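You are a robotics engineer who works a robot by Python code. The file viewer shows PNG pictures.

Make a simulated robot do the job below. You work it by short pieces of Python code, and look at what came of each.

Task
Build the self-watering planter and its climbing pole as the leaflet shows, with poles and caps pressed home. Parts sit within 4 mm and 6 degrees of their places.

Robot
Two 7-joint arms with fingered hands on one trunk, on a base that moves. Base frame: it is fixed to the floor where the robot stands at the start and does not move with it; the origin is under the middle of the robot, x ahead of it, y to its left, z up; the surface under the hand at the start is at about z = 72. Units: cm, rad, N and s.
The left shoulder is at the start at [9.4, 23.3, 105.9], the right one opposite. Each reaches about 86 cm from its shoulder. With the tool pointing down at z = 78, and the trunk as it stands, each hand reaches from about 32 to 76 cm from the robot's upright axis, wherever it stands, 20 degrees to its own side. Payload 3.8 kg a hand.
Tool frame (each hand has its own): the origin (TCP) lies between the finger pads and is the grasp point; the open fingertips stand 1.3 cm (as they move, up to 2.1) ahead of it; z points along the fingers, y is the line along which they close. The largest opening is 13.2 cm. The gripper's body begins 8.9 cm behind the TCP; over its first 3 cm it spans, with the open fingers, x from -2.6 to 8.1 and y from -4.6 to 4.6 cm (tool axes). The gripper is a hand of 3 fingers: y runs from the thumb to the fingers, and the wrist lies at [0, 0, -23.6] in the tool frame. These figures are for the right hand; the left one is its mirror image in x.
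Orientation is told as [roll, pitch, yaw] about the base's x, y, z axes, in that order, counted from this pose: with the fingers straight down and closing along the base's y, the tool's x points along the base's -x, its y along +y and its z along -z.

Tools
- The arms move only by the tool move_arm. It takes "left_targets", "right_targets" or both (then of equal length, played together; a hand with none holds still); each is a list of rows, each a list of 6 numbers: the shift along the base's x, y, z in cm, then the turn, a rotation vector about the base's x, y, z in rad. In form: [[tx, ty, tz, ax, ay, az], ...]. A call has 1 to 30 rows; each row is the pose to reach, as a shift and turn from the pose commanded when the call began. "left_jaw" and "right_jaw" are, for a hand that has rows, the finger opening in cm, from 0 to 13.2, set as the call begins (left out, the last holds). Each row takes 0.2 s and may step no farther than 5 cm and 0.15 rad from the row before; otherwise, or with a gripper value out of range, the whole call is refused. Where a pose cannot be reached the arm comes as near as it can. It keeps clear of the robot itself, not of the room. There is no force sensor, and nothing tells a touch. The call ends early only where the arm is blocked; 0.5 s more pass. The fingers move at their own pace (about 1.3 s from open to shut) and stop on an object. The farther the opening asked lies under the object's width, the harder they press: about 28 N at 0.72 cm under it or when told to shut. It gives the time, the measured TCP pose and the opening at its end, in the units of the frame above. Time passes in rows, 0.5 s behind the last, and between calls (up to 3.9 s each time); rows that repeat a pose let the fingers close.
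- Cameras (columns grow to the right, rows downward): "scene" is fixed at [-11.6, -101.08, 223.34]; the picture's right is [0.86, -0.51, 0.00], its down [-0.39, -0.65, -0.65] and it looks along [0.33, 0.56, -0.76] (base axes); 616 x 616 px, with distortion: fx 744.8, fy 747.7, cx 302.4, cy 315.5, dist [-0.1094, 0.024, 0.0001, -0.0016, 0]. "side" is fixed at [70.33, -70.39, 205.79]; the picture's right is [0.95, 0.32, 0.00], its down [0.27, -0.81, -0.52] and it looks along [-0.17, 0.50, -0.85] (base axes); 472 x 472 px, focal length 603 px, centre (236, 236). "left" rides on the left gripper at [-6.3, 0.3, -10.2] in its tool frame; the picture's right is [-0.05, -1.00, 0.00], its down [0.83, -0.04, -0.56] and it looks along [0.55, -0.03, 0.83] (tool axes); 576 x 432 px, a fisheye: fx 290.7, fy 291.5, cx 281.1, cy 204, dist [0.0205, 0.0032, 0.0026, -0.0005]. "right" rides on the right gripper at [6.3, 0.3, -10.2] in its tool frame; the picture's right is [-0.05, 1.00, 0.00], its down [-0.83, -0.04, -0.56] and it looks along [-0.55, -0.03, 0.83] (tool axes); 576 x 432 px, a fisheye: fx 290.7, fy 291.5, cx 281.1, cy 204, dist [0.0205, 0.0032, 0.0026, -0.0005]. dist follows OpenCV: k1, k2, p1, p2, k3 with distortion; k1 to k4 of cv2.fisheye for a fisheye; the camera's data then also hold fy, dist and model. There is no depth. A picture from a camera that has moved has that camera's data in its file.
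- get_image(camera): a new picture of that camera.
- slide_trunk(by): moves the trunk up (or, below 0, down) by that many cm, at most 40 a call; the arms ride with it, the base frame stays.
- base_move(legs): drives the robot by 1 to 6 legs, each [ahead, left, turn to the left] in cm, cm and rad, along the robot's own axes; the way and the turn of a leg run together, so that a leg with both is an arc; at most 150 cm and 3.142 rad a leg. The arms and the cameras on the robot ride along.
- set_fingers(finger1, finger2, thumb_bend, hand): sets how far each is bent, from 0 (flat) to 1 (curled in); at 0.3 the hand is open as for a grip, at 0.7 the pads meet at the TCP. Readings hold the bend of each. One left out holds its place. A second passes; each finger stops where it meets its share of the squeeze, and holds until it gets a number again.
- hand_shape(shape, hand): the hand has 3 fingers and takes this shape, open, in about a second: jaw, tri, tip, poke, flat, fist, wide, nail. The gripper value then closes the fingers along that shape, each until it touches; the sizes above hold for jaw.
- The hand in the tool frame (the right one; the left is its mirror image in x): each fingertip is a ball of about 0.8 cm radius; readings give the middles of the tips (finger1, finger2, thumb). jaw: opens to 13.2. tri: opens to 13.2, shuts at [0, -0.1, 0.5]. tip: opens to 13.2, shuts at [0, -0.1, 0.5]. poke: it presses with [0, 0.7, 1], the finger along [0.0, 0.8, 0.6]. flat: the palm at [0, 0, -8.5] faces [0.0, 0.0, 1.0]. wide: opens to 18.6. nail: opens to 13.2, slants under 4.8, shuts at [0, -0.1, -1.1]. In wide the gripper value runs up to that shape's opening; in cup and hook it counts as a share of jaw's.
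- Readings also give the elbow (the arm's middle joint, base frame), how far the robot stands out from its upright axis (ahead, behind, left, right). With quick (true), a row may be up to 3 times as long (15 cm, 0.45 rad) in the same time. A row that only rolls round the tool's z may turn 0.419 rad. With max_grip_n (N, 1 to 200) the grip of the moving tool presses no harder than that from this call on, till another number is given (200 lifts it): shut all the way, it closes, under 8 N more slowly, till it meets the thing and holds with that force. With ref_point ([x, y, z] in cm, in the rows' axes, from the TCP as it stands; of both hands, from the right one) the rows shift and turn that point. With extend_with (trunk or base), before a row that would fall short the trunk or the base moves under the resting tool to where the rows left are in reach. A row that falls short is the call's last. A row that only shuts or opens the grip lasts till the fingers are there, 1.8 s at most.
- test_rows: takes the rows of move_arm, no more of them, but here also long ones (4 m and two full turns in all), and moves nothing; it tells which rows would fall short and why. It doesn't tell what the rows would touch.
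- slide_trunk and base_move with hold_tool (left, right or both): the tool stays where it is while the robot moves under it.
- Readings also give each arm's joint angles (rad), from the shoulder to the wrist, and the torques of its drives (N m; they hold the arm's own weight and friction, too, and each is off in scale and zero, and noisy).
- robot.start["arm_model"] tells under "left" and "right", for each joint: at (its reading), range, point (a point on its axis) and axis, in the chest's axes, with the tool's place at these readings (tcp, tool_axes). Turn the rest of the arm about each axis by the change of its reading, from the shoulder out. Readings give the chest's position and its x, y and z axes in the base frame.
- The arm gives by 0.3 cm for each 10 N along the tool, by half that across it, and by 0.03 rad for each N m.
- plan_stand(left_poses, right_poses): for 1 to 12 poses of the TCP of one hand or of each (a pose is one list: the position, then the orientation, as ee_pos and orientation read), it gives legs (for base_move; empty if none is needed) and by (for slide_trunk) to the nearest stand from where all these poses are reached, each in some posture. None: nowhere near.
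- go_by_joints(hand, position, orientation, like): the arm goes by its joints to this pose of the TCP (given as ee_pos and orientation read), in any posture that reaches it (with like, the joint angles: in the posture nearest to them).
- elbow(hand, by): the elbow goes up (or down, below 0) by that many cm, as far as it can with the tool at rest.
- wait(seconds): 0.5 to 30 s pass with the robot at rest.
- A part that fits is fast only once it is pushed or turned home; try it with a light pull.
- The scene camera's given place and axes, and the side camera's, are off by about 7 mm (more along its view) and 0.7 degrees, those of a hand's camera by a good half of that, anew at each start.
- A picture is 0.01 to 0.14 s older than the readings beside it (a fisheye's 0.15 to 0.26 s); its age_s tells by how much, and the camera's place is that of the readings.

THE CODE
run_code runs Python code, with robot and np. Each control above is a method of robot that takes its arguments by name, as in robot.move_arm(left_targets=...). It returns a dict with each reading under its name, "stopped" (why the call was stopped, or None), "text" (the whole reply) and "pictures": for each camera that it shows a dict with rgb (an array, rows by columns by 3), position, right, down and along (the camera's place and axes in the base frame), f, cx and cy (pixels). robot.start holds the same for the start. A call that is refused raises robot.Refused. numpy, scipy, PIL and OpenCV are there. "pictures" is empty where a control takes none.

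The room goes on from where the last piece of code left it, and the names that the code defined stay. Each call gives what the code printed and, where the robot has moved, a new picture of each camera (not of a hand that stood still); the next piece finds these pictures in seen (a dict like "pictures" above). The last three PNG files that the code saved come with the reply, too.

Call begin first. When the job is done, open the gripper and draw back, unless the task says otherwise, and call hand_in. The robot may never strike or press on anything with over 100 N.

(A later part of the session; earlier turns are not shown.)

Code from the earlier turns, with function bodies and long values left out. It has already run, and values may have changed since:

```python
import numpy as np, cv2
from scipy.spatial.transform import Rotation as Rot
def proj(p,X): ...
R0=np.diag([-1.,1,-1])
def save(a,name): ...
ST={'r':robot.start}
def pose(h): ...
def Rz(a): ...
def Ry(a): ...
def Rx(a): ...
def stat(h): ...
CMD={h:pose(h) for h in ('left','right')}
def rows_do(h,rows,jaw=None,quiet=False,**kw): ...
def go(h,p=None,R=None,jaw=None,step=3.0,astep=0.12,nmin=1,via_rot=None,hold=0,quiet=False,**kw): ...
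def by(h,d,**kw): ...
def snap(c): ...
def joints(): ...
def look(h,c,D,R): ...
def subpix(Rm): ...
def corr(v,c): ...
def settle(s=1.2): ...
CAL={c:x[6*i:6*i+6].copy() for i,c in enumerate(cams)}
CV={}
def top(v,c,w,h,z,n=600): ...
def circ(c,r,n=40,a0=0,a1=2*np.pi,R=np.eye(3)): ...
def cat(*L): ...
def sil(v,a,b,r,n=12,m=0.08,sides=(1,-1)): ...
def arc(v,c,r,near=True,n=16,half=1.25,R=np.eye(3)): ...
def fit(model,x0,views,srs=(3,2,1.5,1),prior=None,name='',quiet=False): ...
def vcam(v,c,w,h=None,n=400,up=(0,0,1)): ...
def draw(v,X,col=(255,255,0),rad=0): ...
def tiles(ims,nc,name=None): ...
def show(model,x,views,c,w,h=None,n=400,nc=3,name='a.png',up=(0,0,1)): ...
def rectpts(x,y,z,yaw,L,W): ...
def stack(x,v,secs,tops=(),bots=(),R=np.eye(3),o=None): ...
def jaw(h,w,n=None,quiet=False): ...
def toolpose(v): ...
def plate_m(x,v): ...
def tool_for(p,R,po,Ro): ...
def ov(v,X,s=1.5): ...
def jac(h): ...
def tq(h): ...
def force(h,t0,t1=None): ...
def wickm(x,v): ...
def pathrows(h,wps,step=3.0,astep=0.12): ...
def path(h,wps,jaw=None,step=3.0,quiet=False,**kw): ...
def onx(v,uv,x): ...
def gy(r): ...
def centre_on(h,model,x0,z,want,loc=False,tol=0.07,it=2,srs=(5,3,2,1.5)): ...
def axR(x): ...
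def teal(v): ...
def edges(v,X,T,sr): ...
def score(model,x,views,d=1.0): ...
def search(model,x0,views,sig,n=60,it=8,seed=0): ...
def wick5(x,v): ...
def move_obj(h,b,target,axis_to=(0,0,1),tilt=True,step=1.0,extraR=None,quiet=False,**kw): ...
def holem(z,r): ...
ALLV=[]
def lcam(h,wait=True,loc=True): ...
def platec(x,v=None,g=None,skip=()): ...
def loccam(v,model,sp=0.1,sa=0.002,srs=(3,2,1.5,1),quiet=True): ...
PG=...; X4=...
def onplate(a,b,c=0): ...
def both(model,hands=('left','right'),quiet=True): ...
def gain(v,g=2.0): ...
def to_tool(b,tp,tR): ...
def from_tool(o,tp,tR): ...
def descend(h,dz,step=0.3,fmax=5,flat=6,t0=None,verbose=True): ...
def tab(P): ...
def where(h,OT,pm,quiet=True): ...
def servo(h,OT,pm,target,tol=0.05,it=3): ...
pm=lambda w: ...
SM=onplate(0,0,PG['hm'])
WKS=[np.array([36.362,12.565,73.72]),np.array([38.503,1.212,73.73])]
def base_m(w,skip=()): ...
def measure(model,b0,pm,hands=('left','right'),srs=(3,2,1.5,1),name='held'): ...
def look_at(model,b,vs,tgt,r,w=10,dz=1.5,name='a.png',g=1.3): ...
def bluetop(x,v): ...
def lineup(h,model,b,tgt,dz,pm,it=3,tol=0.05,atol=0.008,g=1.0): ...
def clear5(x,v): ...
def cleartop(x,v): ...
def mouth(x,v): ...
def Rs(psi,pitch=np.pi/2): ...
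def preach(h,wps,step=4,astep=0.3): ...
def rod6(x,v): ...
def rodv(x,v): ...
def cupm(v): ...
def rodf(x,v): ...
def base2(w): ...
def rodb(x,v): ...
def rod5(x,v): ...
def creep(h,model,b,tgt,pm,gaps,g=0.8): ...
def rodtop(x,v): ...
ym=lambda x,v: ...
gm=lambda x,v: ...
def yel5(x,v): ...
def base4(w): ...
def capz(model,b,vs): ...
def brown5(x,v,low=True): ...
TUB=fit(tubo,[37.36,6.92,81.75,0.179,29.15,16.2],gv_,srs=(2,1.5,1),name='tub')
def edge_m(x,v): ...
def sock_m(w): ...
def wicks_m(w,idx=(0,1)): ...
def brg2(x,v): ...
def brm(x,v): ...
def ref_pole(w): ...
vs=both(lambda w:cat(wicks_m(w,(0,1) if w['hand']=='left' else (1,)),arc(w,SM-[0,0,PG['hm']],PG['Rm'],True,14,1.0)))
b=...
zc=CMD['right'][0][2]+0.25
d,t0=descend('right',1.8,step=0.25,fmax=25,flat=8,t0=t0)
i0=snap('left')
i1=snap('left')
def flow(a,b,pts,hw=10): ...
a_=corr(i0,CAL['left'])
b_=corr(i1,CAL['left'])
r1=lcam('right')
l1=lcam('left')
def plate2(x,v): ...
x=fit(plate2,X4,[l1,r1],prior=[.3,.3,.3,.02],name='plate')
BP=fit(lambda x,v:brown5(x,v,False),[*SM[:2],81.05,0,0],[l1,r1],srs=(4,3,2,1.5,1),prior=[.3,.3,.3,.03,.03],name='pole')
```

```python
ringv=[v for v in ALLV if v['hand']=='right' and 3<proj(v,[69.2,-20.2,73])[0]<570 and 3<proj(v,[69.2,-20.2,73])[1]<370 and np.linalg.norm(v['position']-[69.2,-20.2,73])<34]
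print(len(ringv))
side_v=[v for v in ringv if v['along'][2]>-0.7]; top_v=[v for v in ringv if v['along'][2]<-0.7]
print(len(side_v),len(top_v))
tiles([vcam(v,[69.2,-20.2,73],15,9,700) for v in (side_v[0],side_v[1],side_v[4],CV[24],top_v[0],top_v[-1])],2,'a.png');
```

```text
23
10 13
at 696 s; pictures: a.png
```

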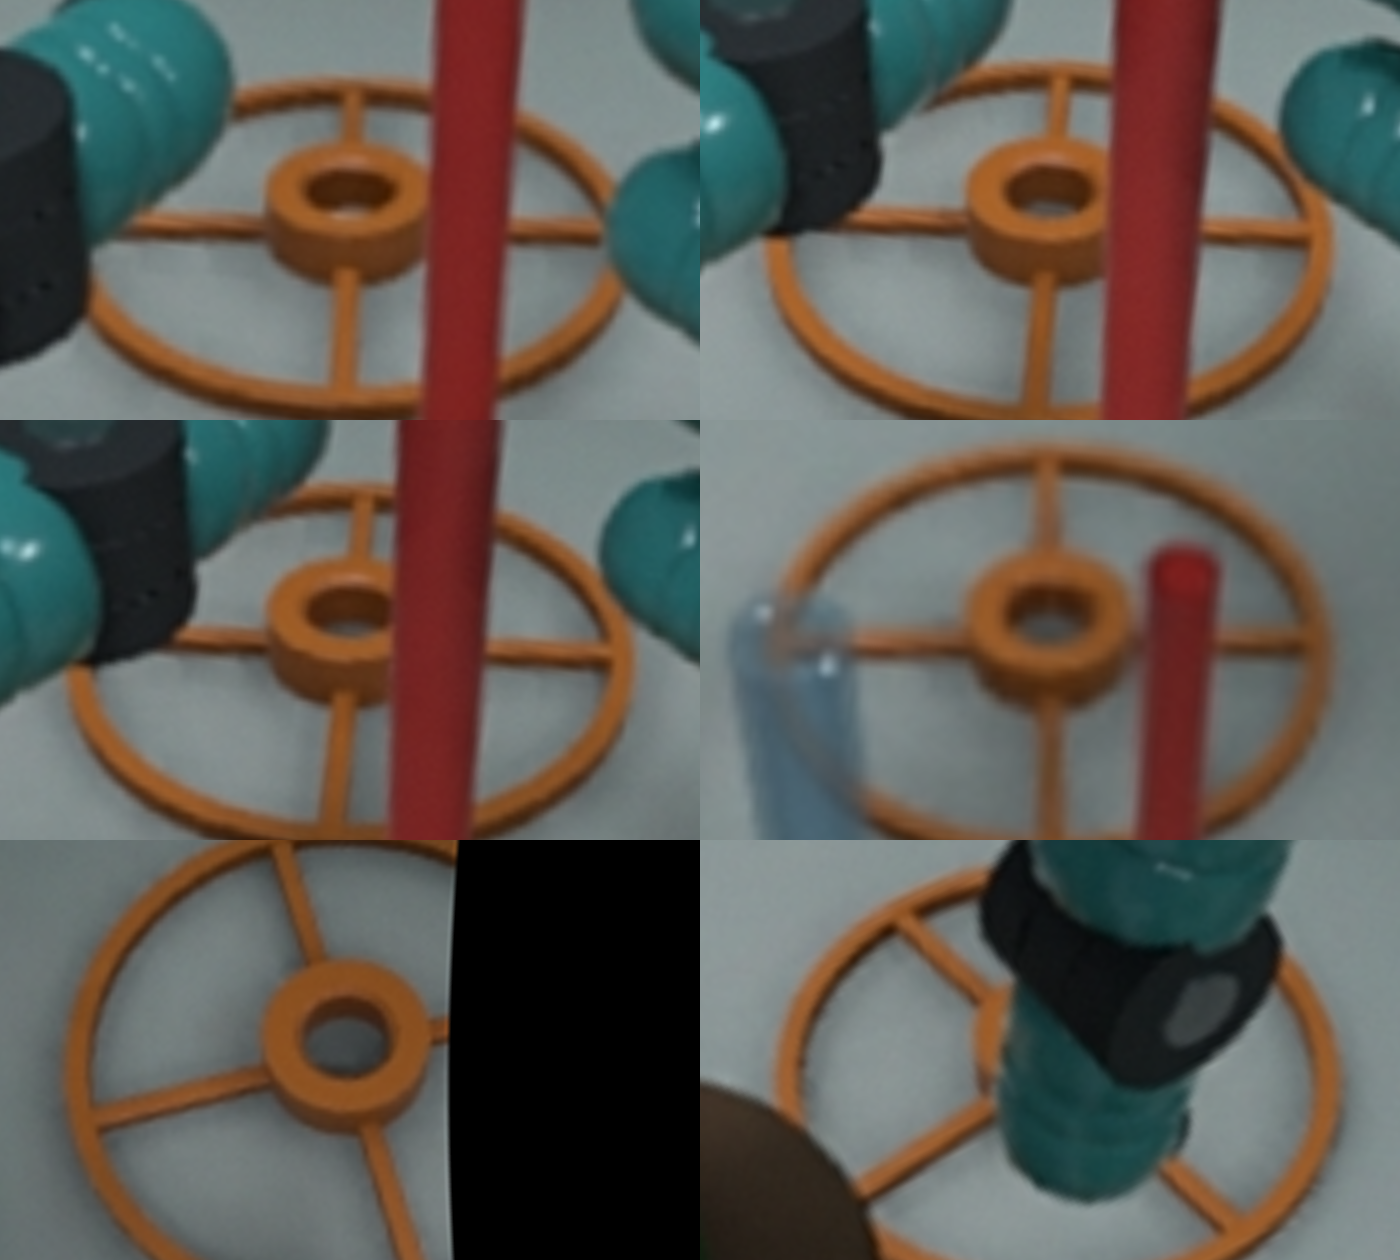

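```python
RG=dict(R=5.75,rho=0.25,zr=0.27,Rh=1.75,H=1.2,rb=0.95,rs=0.21,zs=0.27)
def torus(v,c,R,rho,Rm,n=40):
    X,T_=circ(c,R,n,R=Rm); w=v['position']-X; w-=T_*(w*T_).sum(1)[:,None]; w/=np.linalg.norm(w,axis=1)[:,None]; u=np.cross(T_,w)
    return np.vstack([X+rho*u,X-rho*u]),np.vstack([T_,T_])
def ringm(x,v,g=None,parts='rsh'):
    g=g or RG; Rm=axR(x)@Rz(x[5]); o=np.array(x[:3]); P=lambda a,b,c:o+Rm@np.array([a,b,c]); L=[]
    if 'r' in parts: L.append(torus(v,P(0,0,g['zr']),g['R'],g['rho'],Rm))
    if 's' in parts: L+=[sil(v,P(2.6*c,2.6*s,g['zs']),P(5.3*c,5.3*s,g['zs']),g['rs'],6) for c,s in ((1,0),(0,1),(-1,0),(0,-1))]
    if 'h' in parts: L+=[arc(v,P(0,0,g['H']),g['Rh'],False,14,R=Rm),arc(v,P(0,0,g['H']),g['rb'],True,10,R=Rm),arc(v,P(0,0,0.03),g['Rh'],True,14,R=Rm)]
    return cat(*L)
rk=list(RG); ZT=72.08
v2=[side_v[0],CV[24],CV[25],CV[26],CV[13],CV[23],top_v[0],top_v[3]]
x=fit(lambda x,v:ringm([x[0],x[1],x[2],0,0,x[3]],v,dict(zip(rk,x[4:]))),[69.2,-20.2,ZT,0.3,*RG.values()],v2,srs=(3,2,1.5,1,1),prior=[1,1,.05,.3]+[.1,.05,.1,.1,.2,.1,.05,.1],name='ring2')
RG=dict(zip(rk,x[4:])); R2=np.array([x[0],x[1],x[2],0,0,x[3]])
v1=[CV[i] for i in (23,22,13,12,26)]
save(np.hstack([top(CV[23],(39,-19),16,16,72.4,400),top(CV[13],(39,-19),16,16,72.4,400),draw(vcam(CV[25],R2[:3],15,15,400),ringm(R2,CV[25])[0],(0,0,255))['rgb']]),'a.png')
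```

```text
ring2 [69.343, -20.116, 72.137, 0.257, 5.816, 0.308, 0.224, 1.765, 1.346, 1.022, 0.281, 0.206] inl 0.71 med 0.20
at 696 s; pictures: a.png
```

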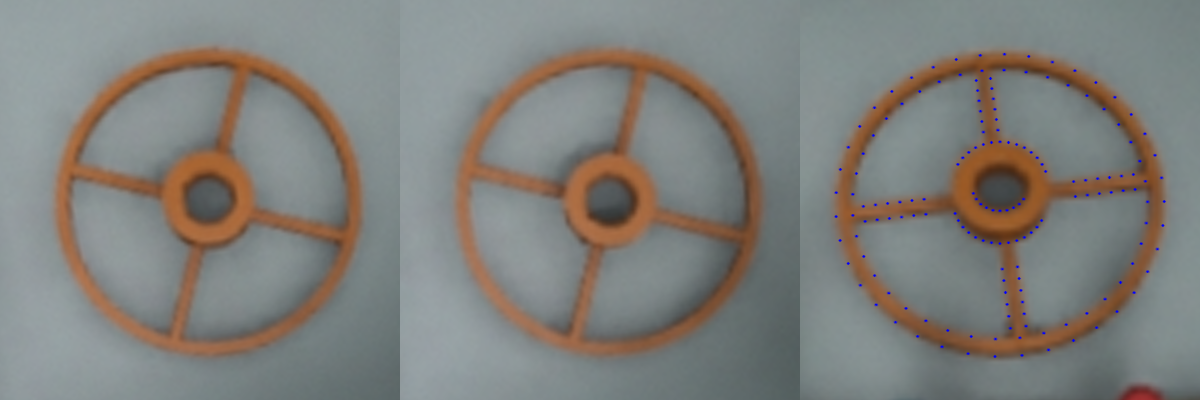

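```python
x=fit(lambda x,v:ringm([x[0],x[1],72.13,0,0,x[2]],v),[38.95,-19.35,-0.24],v1,srs=(3,2,1.5,1),name='ring1'); R1=np.array([x[0],x[1],72.13,0,0,x[2]])
def Rring(yaw): 
    R=Rz(yaw)@R0; return R@Rx(-0.04)
Rg=Rring(R1[5]+3*np.pi/4); print('tips z',(Rg@[0,-2.5,.38])[2],(Rg@[0,2.2,.52])[2])
pg=np.r_[R1[:2],0]-Rg@[0,gy(1.7),0.45]; pg[2]=0
wps=[([42,-19,98],Rg),(pg+[0,0,86],),(pg+[0,0,78],)]
if preach('right',wps+[(pg+[0,0,73.3],)]):
    path('right',wps,jaw=5.5,step=2); joints()
    v=lcam('right',loc=False); x=fit(lambda x,v:ringm([x[0],x[1],x[2],0,0,x[3]],v),[*R1[:3],R1[5]],[v],srs=(5,3,2,1.5,1),prior=[.3,.3,.2,.03],name='ring1'); print(toolpose(v)[0],pose('right')[0])
    show(ringm,[x[0],x[1],x[2],0,0,x[3]],[v],R1[:3],16,16,500,1)
```

```text
ring1 [38.854, -19.343, -0.244] inl 0.83 med 0.21
tips z -0.479669375997757 -0.4316075202531134
right at [ 39.01 -19.33  77.87] err [ 0.04 -0.05 -0.13] aerr [0.  0.2 0. ] gap 5.5 t 700.1
left [2.093, 0.92, -1.372, 1.356, -0.991, 1.695, -0.201] elb [34.55, 39.03, 112.79]
right [1.552, 1.454, -1.213, 2.365, -1.662, 1.412, 0.869] elb [32.45, -47.43, 107.45]
ring1 [38.878, -19.372, 72.229, -0.246] inl 0.61 med 0.20
[ 38.85 -19.08  77.97] [ 39.01 -19.34  77.92]
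at 701 s; pictures: scene, right, side, a.png
```

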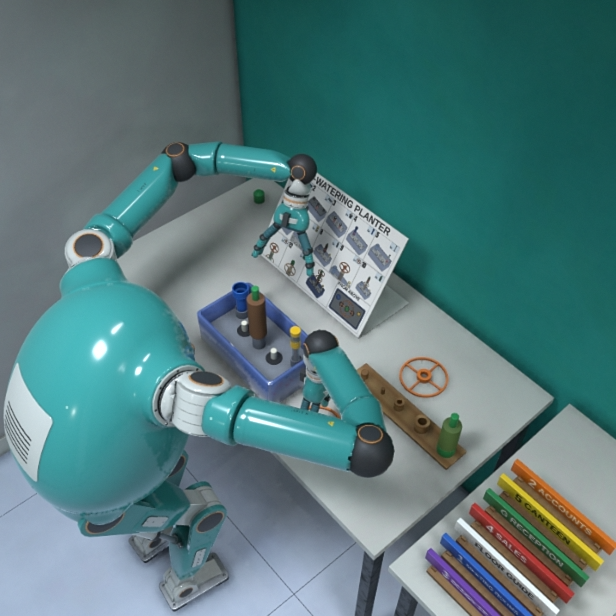

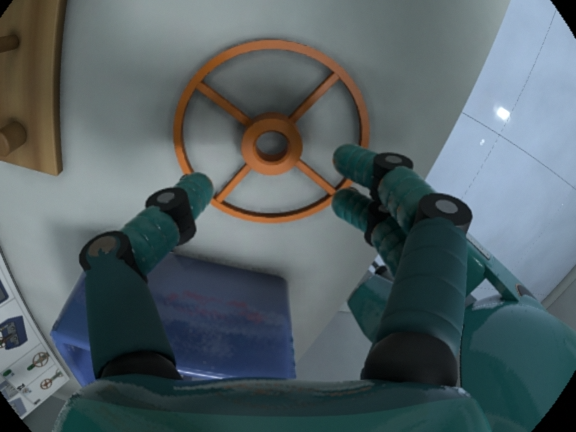

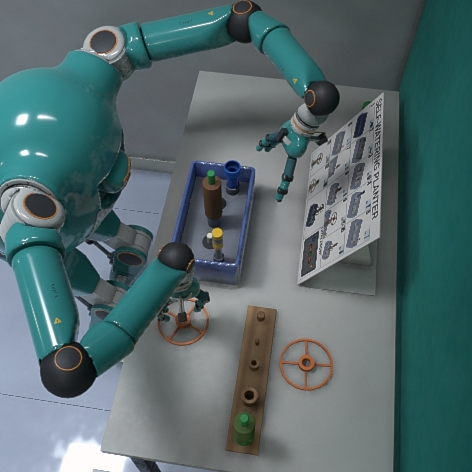

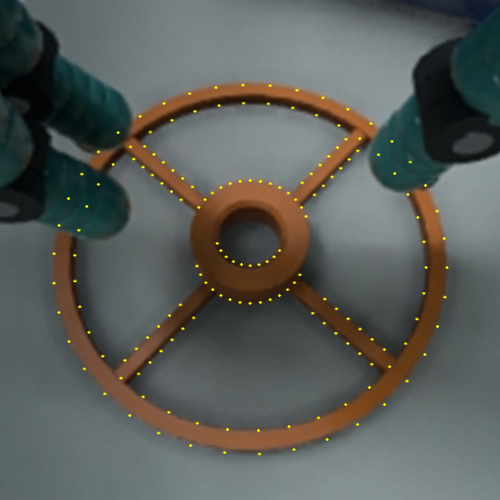

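```python
jaw('right',4.8); go('right',pg+[0,0,74.4],step=0.8,quiet=True)
rm=lambda x,v:ringm([x[0],x[1],72.15,0,0,R1[5]],v)
v,w=centre_on('right',rm,R1[:2],73.9,[0,gy(1.7)],it=2,tol=0.08,srs=(4,3,2,1.5))
by('right',[0,0,-0.3],quiet=True)
d,t0=descend('right',1.2,step=0.15,fmax=2.5)
v=lcam('right',loc=False); x=fit(lambda x,v:ringm([x[0],x[1],x[2],0,0,x[3]],v),[*R1[:3],R1[5]],[v],srs=(4,3,2,1.5,1),prior=[.3,.3,.2,.03],name='ring1'); tp,tR=toolpose(v); print('hub base in tool',(x[:3]-tp)@tR)
```

```text
right gap 4.73 tips [[1.23, 3.21, 0.45], [-1.23, 3.22, 0.53], [0.12, -3.3, 0.36]] bend [0.56, 0.55, 0.56]
obj [ 38.68 -19.47] in tool [0.26 0.21 0.41] tool z 74.31
obj [ 38.79 -19.59] in tool [0.11 0.09 0.33] tool z 74.22
obj [ 38.81 -19.5 ] in tool [-0.06  0.15  0.52] tool z 74.42
0.15 z73.97 e0.02 F(-0.0 0.6 -0.5) | 0.30 z73.73 e-0.07 F(-0.0 0.6 -0.2) | 0.45 z73.62 e-0.03 F(-0.2 -0.3 0.7) | 0.60 z73.54 e0.04 F(0.2 -0.1 2.0) | 0.75 z73.49 e0.14 F(0.7 -0.2 4.3) | STOP
ring1 [38.742, -19.463, 72.422, -0.245] inl 0.49 med 0.26
hub base in tool [-0.04  0.16  1.31]
at 713 s; pictures: scene, right, side
```

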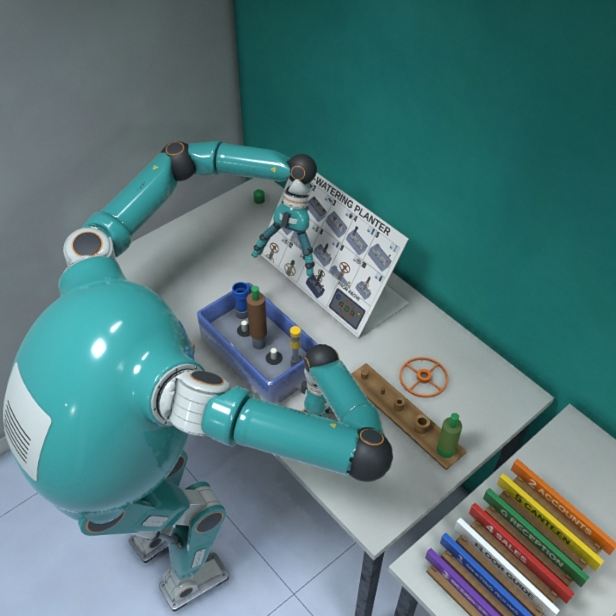

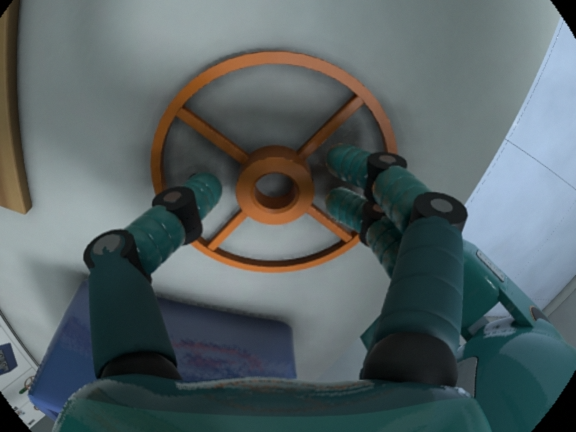

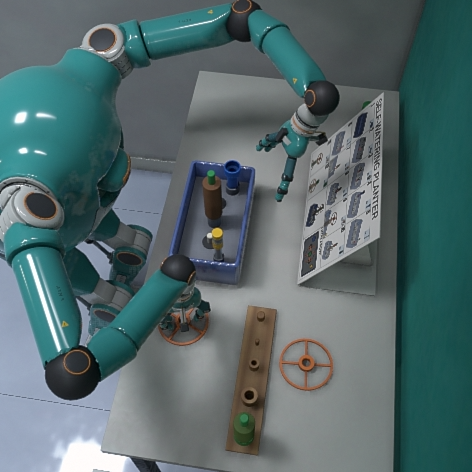

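```python
go('right',np.r_[CMD['right'][0][:2],73.83],quiet=True,nmin=2); print(pose('right')[0])
jaw('right',4.0,n=6); jaw('right',0)
v=lcam('right',loc=False); pr6=[.3,.3,.3,.05,.05,.05]
x=fit(ringm,[*x[:3],0,0,x[3]],[v],srs=(4,3,2,1.5,1),prior=pr6,name='closed'); tp,tR=toolpose(v); print('hub base in tool',(x[:3]-tp)@tR)
by('right',[0,0,1.5],step=0.4,quiet=True); v=lcam('right',loc=False); print(ST['r']['right_fingertips'])
x=fit(ringm,x+[0,0,1.5,0,0,0],[v],srs=(5,3,2,1.5,1),prior=pr6,name='lifted'); tp,tR=toolpose(v); print('hub base in tool',(x[:3]-tp)@tR)
show(ringm,x,[v],x[:3],16,16,500,1);
```

```text
[ 39.09 -19.59  73.9 ]
right gap 4.09 tips [[1.24, 2.69, 0.51], [-1.19, 2.79, 0.41], [0.03, -2.95, 0.45]] bend [0.58, 0.58, 0.57]
right gap 2.94 tips [[1.19, 2.19, 0.58], [-1.19, 2.23, 0.42], [0.01, -2.31, 0.42]] bend [0.61, 0.61, 0.61]
closed [38.699, -19.559, 72.206, 0.007, 0.002, -0.217] inl 0.46 med 0.30
hub base in tool [0.01 0.15 1.56]
[[1.19, 2.19, 0.58], [-1.19, 2.23, 0.42], [0.01, -2.4, 0.38]]
lifted [38.891, -19.553, 73.801, -0.015, -0.009, -0.216] inl 0.49 med 0.22
hub base in tool [0.03 0.16 1.59]
at 720 s; pictures: scene, right, side, a.png
```

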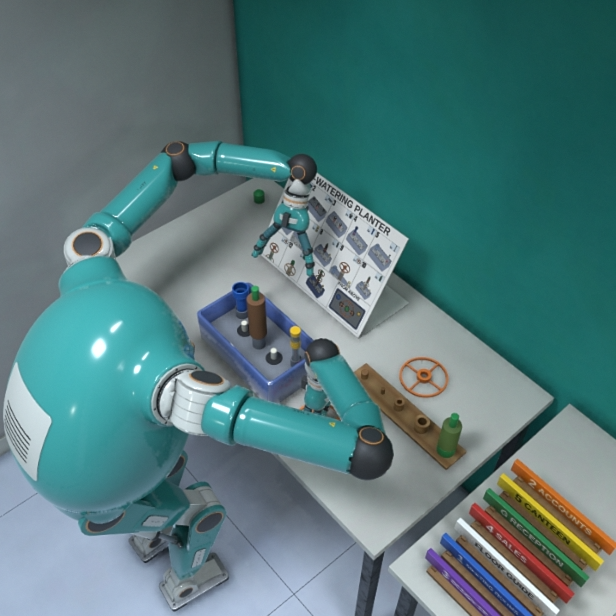

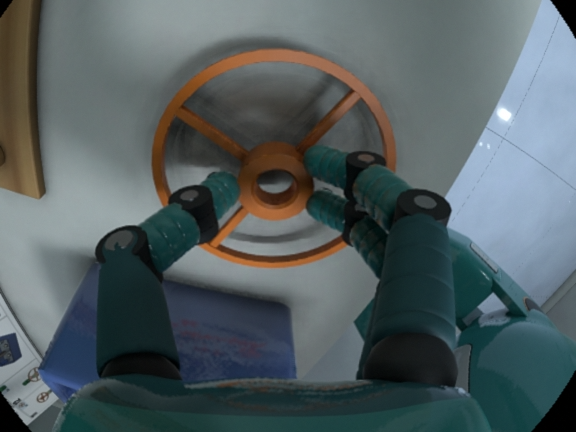

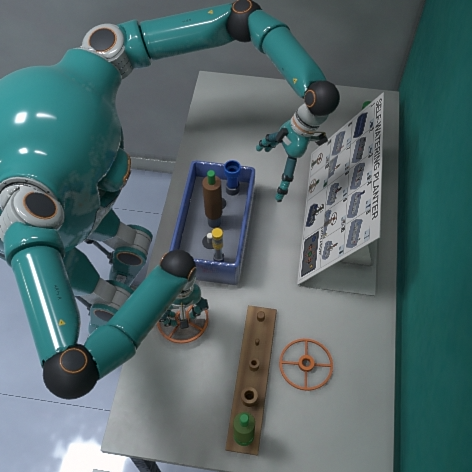

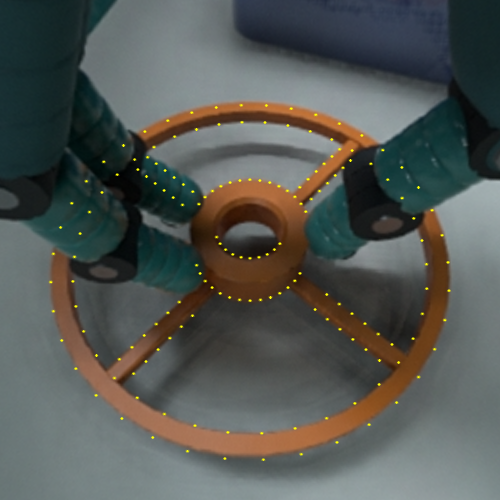

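```python
def pose6(x): return np.array(x[:3]),axR(x)@Rz(x[5])
def x6(p,R):
    a=R[:,2]; rv=np.cross([0,0,1],a); rv*=np.arcsin(min(np.linalg.norm(rv),1))/max(np.linalg.norm(rv),1e-9); Ry_=Rot.from_rotvec(rv).as_matrix().T@R
    return np.r_[p,rv[:2],np.arctan2(Ry_[1,0],Ry_[0,0])]
p_,R_=pose6(x); po=(p_-tp)@tR; Ro=tR.T@R_
PT=BP[:3]+[0,0,15.8]; print('pin top',PT)
Rl=Rz(0.85)@Ry(0.55)@R0; pl_=look('left',PT,28,Rl); print(pl_)
if preach('left',[([50,20,97],),(pl_,Rl)]): path('left',[([50,20,97],),(pl_,Rl)],step=2)
p,Rt=tool_for(PT+[0,0,2.0],Rz(0.179),po,Ro)
wps=[([41,-20,88],),([42,-19,101.5],),([p[0],p[1],101.5],Rt),(p,)]
if preach('right',wps+[(p-[0,0,6],)]):
    rows_do('right',pathrows('right',wps,2.0,0.08)); joints()
    def pole_ref(w): return stack(BP,w,[(7,12.2,2.16),(12.9,15.6,0.89)],[(15.8,0.85)],[(12.42,0.89),(12.42,2.14)],o=BP[:3])
    settle(); raw=[lcam(h,False) for h in ('left','right')]; vs=[loccam(v,pole_ref,quiet=False)[0] for v in raw]
    tp,tR=toolpose(vs[1]); x0=x6(tp+tR@po,tR@Ro); print(x0); x=fit(ringm,x0,vs,srs=(4,3,2,1.5,1),prior=pr6,name='ring'); print(x[:3]-PT)
    tiles([draw(draw(vcam(v,PT,16,16,550),ringm(x,v)[0],(0,0,255)),pole_ref(v)[0]) for v in vs],2,'a.png')
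```

```text
pin top [37.34  6.66 96.99]
[ 46.55  17.96 103.35]
left at [ 46.47  18.05 103.3 ] err [-0.08  0.09 -0.05] aerr [ 0.  -0.1 -0.3] gap 13.18 t 722.1
right at [ 37.69   6.85 100.46] err [ 0.22  0.01 -0.11] aerr [0.1 0.  0.1] gap 3.07 t 728.3
left [2.171, 1.126, -1.299, 1.417, -0.77, 1.751, 0.082] elb [30.62, 43.87, 116.79]
right [2.274, 0.688, -1.14, 1.806, -1.182, 1.751, 0.864] elb [42.24, -21.49, 117.93]
cam shift [-0.03 -0.06  0.08] rot [-0.01  0.04  0.01] n 57 of 71
cam shift [-0.01 -0.08 -0.17] rot [-0.01  0.    0.01] n 43 of 58
[37.34  6.7  98.79  0.   -0.    0.18]
ring [37.365, 6.697, 98.792, -0.002, 0.008, 0.184] inl 0.43 med 0.26
[0.03 0.04 1.8 ]
at 729 s; pictures: scene, right, left, side, a.png
```

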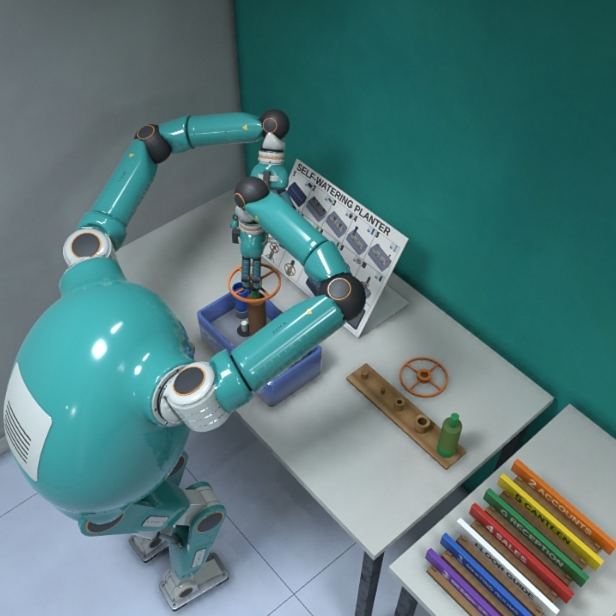

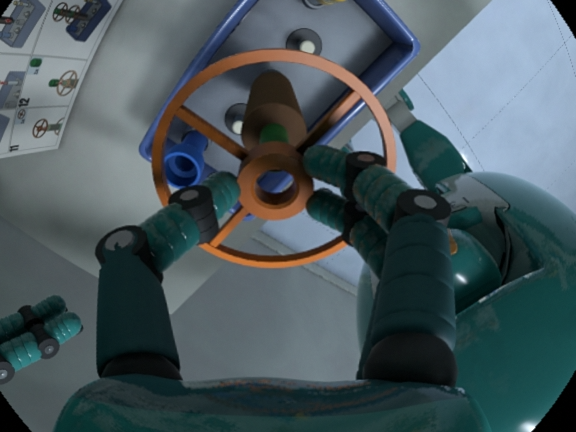

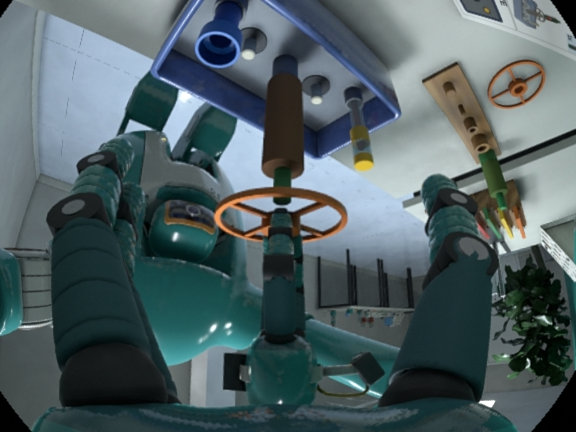

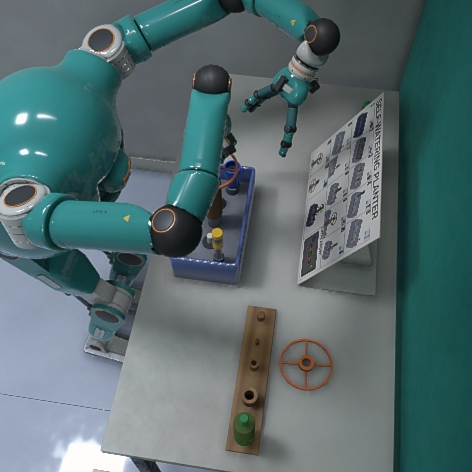

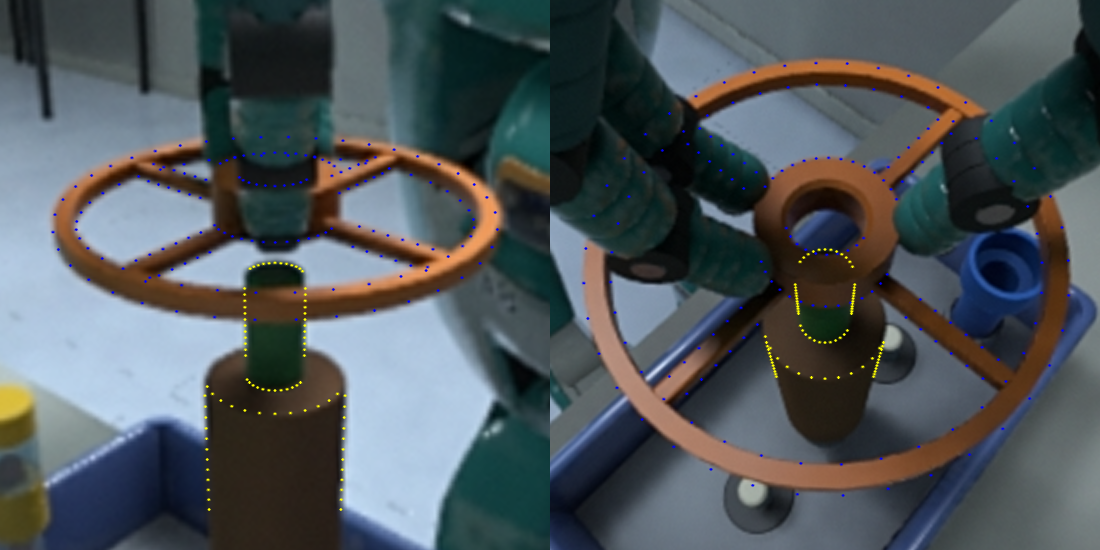

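```python
import inspect
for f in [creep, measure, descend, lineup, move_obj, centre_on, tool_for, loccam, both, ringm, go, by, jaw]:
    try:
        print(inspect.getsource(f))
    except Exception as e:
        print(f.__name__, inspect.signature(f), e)
print(x, PT, po, Ro)
```

```text
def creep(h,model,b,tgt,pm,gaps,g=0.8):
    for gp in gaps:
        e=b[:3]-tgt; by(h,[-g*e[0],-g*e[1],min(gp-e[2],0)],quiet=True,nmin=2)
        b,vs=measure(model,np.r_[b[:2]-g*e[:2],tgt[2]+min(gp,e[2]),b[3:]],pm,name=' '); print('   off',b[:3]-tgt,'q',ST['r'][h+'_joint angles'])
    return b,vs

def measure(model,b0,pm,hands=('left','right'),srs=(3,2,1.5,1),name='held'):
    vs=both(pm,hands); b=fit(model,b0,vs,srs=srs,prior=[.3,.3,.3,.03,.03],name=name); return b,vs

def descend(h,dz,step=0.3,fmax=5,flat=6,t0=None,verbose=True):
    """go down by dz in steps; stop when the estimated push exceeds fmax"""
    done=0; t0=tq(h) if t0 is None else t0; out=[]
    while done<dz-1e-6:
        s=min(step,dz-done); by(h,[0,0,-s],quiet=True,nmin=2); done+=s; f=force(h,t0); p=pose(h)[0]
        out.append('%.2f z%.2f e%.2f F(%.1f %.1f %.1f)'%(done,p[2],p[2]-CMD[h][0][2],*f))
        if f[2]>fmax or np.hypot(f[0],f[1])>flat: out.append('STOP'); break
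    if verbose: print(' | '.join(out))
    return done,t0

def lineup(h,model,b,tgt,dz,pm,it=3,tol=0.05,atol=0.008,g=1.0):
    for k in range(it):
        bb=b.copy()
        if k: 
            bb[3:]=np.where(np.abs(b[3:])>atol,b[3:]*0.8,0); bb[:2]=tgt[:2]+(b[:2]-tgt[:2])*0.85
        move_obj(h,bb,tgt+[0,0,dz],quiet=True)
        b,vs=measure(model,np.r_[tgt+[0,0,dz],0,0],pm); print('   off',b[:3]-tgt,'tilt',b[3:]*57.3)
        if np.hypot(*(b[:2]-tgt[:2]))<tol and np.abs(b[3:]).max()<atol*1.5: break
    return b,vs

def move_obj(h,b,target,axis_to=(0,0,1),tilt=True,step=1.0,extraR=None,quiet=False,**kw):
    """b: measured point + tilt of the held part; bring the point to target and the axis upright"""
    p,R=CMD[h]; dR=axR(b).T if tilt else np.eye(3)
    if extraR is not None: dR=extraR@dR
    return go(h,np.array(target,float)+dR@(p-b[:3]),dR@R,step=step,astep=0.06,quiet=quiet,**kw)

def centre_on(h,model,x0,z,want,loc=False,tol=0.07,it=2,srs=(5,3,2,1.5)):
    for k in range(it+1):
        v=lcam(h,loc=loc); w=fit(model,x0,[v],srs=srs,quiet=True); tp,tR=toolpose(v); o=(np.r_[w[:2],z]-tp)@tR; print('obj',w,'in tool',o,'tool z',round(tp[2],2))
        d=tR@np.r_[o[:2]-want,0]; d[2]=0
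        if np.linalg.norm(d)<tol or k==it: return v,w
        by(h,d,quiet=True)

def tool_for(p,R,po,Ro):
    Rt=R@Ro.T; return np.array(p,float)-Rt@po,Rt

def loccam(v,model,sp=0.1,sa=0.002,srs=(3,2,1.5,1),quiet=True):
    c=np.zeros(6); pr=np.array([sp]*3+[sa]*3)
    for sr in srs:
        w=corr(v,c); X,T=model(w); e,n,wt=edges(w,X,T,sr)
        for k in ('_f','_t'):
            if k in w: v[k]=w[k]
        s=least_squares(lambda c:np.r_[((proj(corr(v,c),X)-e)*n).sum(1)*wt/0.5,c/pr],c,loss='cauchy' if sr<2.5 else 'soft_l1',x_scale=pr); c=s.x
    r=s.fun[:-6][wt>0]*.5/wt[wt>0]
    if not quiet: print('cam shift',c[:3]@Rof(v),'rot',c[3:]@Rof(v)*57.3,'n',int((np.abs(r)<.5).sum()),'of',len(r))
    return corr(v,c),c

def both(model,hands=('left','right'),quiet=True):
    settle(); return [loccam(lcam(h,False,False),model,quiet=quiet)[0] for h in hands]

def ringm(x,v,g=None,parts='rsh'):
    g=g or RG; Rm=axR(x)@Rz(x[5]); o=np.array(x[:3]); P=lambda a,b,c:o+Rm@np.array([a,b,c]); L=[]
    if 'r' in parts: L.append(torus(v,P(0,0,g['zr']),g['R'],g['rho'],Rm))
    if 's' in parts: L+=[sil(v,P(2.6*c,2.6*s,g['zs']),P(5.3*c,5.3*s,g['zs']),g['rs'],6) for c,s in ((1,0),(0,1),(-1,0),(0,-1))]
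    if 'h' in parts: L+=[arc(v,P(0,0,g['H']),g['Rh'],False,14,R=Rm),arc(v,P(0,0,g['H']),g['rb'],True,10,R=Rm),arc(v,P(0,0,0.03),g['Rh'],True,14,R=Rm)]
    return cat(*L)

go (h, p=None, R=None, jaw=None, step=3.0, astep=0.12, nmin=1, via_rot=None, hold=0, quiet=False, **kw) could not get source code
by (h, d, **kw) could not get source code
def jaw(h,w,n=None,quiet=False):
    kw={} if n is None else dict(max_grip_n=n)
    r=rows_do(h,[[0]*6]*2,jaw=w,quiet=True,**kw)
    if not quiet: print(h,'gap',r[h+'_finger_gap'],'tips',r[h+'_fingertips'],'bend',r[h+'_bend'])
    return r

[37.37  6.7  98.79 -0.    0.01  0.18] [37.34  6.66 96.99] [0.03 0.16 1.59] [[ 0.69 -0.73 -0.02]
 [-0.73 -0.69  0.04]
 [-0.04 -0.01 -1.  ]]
at 729 s; pictures: none, as the robot has not moved
```

```python
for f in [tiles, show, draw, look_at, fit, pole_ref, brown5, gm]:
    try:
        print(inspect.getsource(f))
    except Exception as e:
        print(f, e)
print(stat())
```

```text
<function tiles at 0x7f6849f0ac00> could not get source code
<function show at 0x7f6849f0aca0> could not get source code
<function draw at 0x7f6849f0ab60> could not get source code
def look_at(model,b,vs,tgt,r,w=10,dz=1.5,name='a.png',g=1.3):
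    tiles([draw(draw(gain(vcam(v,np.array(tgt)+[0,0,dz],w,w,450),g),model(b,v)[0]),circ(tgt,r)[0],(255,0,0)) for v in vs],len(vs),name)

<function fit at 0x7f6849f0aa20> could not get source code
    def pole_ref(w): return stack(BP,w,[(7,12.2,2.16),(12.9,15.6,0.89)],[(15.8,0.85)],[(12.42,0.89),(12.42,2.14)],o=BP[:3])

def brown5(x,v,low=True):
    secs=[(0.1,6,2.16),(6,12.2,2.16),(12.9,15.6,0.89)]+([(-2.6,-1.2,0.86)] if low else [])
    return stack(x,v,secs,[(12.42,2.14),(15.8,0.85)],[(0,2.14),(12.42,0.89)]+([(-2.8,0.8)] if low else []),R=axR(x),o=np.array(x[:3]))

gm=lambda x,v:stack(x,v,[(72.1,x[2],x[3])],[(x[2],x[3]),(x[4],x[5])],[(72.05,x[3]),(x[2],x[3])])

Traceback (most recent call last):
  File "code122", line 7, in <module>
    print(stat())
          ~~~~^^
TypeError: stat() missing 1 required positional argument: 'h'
at 729 s; pictures: none, as the robot has not moved
```

```python
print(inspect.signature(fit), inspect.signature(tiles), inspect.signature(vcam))
vs=both(pole_ref,quiet=False)
x=fit(ringm,x,vs,srs=(3,2,1.5,1),prior=pr6,name='ring'); print(x, x[:3]-PT)
def ring_look(x,vs,c,w=16,name='a.png'):
    tiles([draw(draw(gain(vcam(v,np.array(c),w,w,600),1.3),ringm(x,v)[0]),pole_ref(v)[0],(255,0,0)) for v in vs],len(vs),name)
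ring_look(x,vs,PT+[0,0,0.5])
```

```text
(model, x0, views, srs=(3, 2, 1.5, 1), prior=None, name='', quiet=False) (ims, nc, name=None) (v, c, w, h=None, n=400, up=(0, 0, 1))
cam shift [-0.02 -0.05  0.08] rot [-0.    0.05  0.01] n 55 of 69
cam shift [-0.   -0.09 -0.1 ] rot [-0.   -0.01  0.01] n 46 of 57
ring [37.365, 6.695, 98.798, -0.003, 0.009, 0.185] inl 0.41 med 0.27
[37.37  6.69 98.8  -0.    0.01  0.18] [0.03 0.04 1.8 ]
at 731 s; pictures: scene, side, a.png
```

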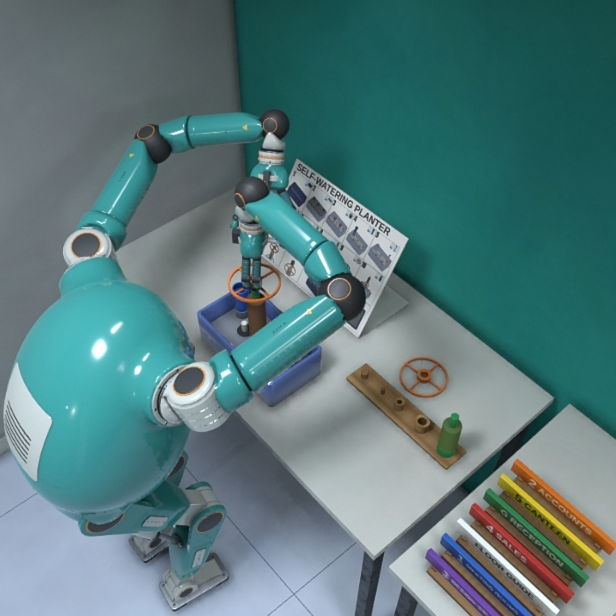

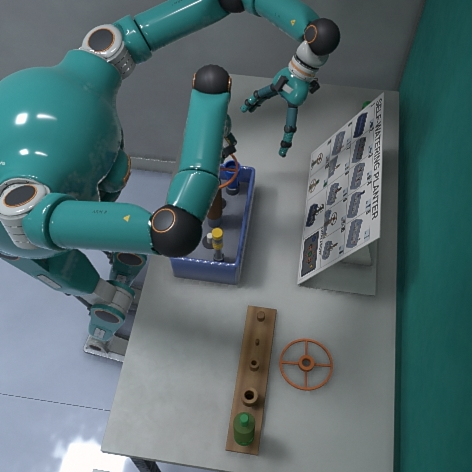

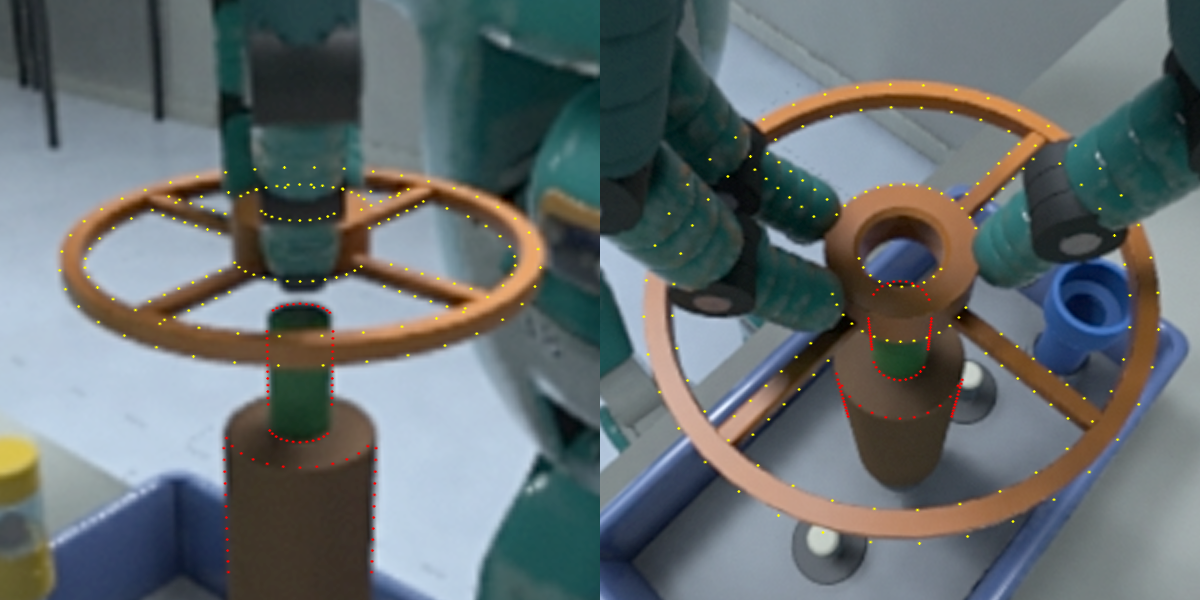

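```python
def rcreep(h,x,tgt,pm,gaps,g=0.8):
    for gp in gaps:
        e=x[:3]-tgt; d=np.array([-g*e[0],-g*e[1],min(gp-e[2],0)]); by(h,d,quiet=True,nmin=2)
        vs=both(pm); x0=x.copy(); x0[:3]+=d
        x=fit(ringm,x0,vs,srs=(3,2,1.5,1),prior=pr6,name='ring'); print('  off',x[:3]-tgt)
    return x,vs
x,vs=rcreep('right',x,PT,pole_ref,[0.9,0.3])
ring_look(x,vs,PT,w=9)
```

```text
ring [37.337, 6.73, 97.973, -0.005, 0.006, 0.183] inl 0.42 med 0.25
  off [0.   0.07 0.98]
ring [37.341, 6.717, 97.342, -0.006, 0.006, 0.188] inl 0.42 med 0.26
  off [0.01 0.06 0.35]
at 735 s; pictures: scene, right, side, a.png
```

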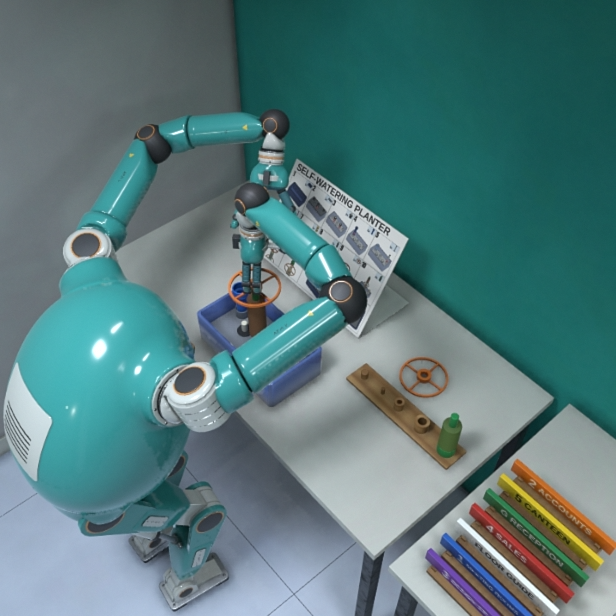

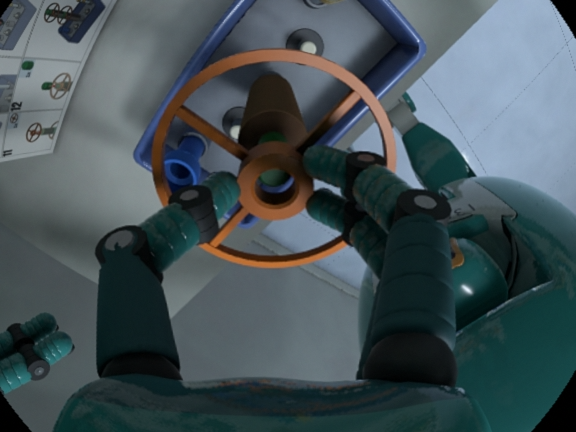

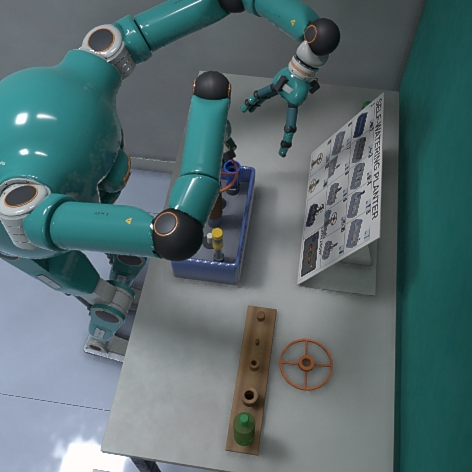

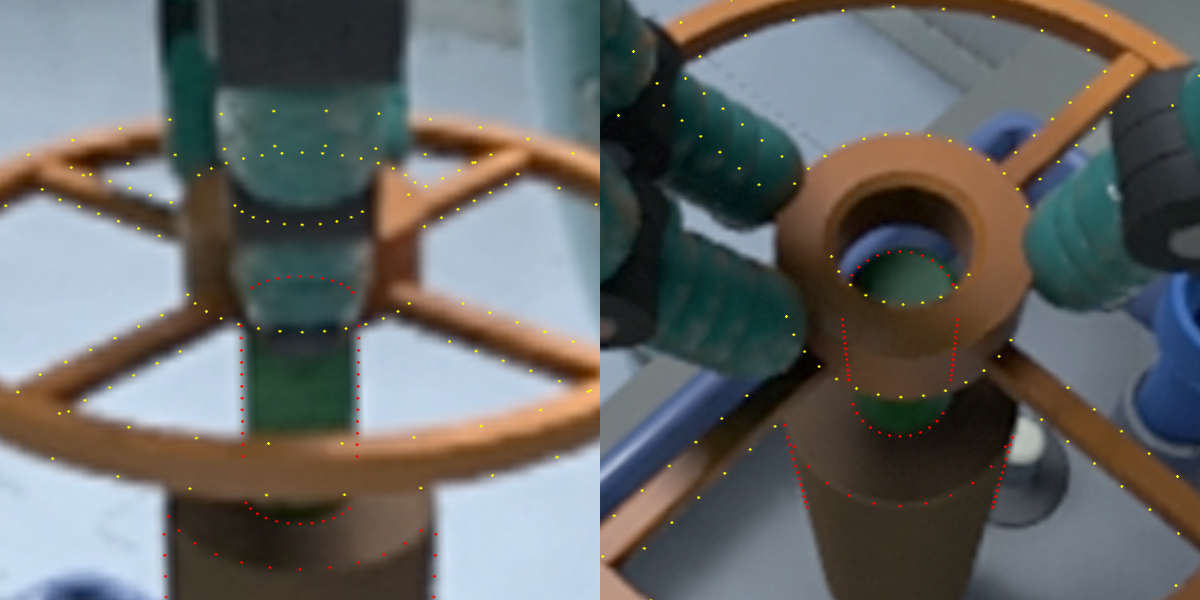

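```python
by('right',[0,-0.04,0],quiet=True)
done,t0=descend('right',1.6,step=0.2,fmax=4,flat=5)
vs=both(pole_ref); x0=x.copy(); x0[2]-=done
x=fit(ringm,x0,vs,srs=(3,2,1.5,1),prior=pr6,name='ring'); print('  off',x[:3]-PT)
ring_look(x,vs,PT-[0,0,1],w=12)
```

```text
0.20 z98.61 e-0.18 F(0.4 -0.8 0.9) | 0.40 z98.60 e0.01 F(0.3 -0.7 0.8) | 0.60 z98.29 e-0.10 F(0.6 -0.5 0.8) | 0.80 z98.11 e-0.08 F(1.2 -0.5 0.3) | 1.00 z98.17 e0.18 F(0.8 0.2 0.4) | 1.20 z97.81 e0.02 F(0.6 -0.5 0.8) | 1.40 z97.73 e0.14 F(0.7 -0.4 0.4) | 1.60 z97.31 e-0.08 F(0.7 -0.4 0.4)
ring [37.304, 6.643, 95.657, 0.008, -0.006, 0.17] inl 0.37 med 0.29
  off [-0.03 -0.01 -1.34]
at 742 s; pictures: scene, right, side, a.png
```

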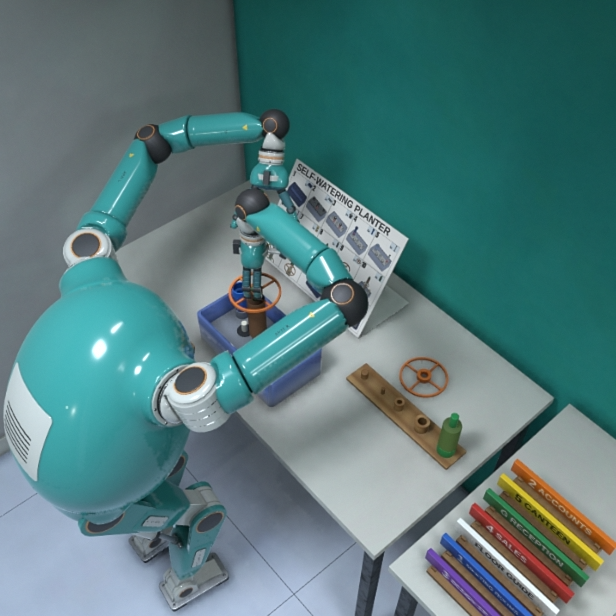

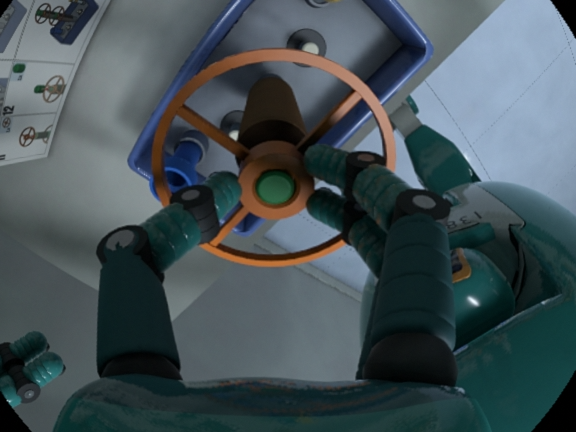

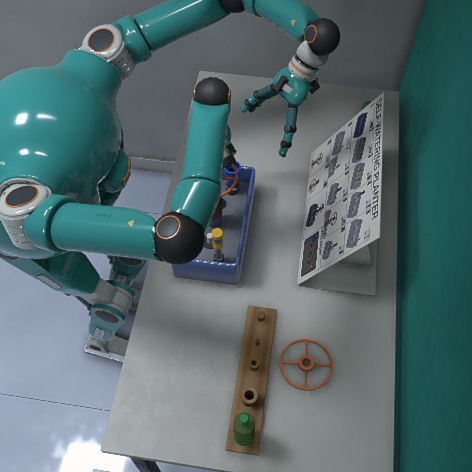

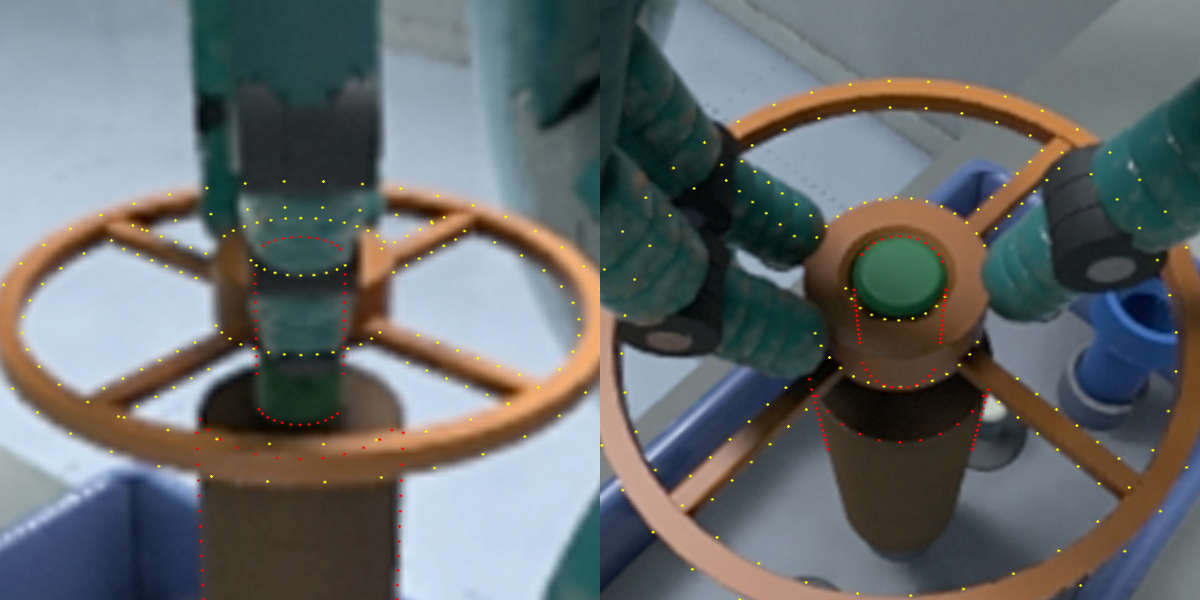

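```python
done,t0=descend('right',2.4,step=0.3,fmax=3.5,flat=5,t0=t0)
vs=both(pole_ref); x0=x.copy(); x0[2]=93.62
x=fit(ringm,x0,vs,srs=(3,2,1.5,1),prior=pr6,name='ring'); print('  off',x[:3]-PT, x[5])
ring_look(x,vs,PT-[0,0,2.5],w=14)
```

```text
0.30 z97.11 e0.02 F(0.7 -0.5 0.4) | 0.60 z96.74 e-0.05 F(0.6 -0.6 0.3) | 0.90 z96.53 e0.04 F(0.8 0.1 0.5) | 1.20 z96.11 e-0.08 F(0.7 -0.4 0.1) | 1.50 z95.79 e-0.10 F(0.5 -0.6 0.2) | 1.80 z95.53 e-0.06 F(0.6 0.1 0.3) | 2.10 z95.41 e0.12 F(0.5 0.1 0.3) | 2.40 z95.25 e0.26 F(0.5 -0.1 2.3)
ring [37.269, 6.677, 93.716, -0.008, -0.019, 0.186] inl 0.33 med 0.29
  off [-0.07  0.02 -3.28] 0.18614367663624737
at 749 s; pictures: scene, right, side, a.png
```

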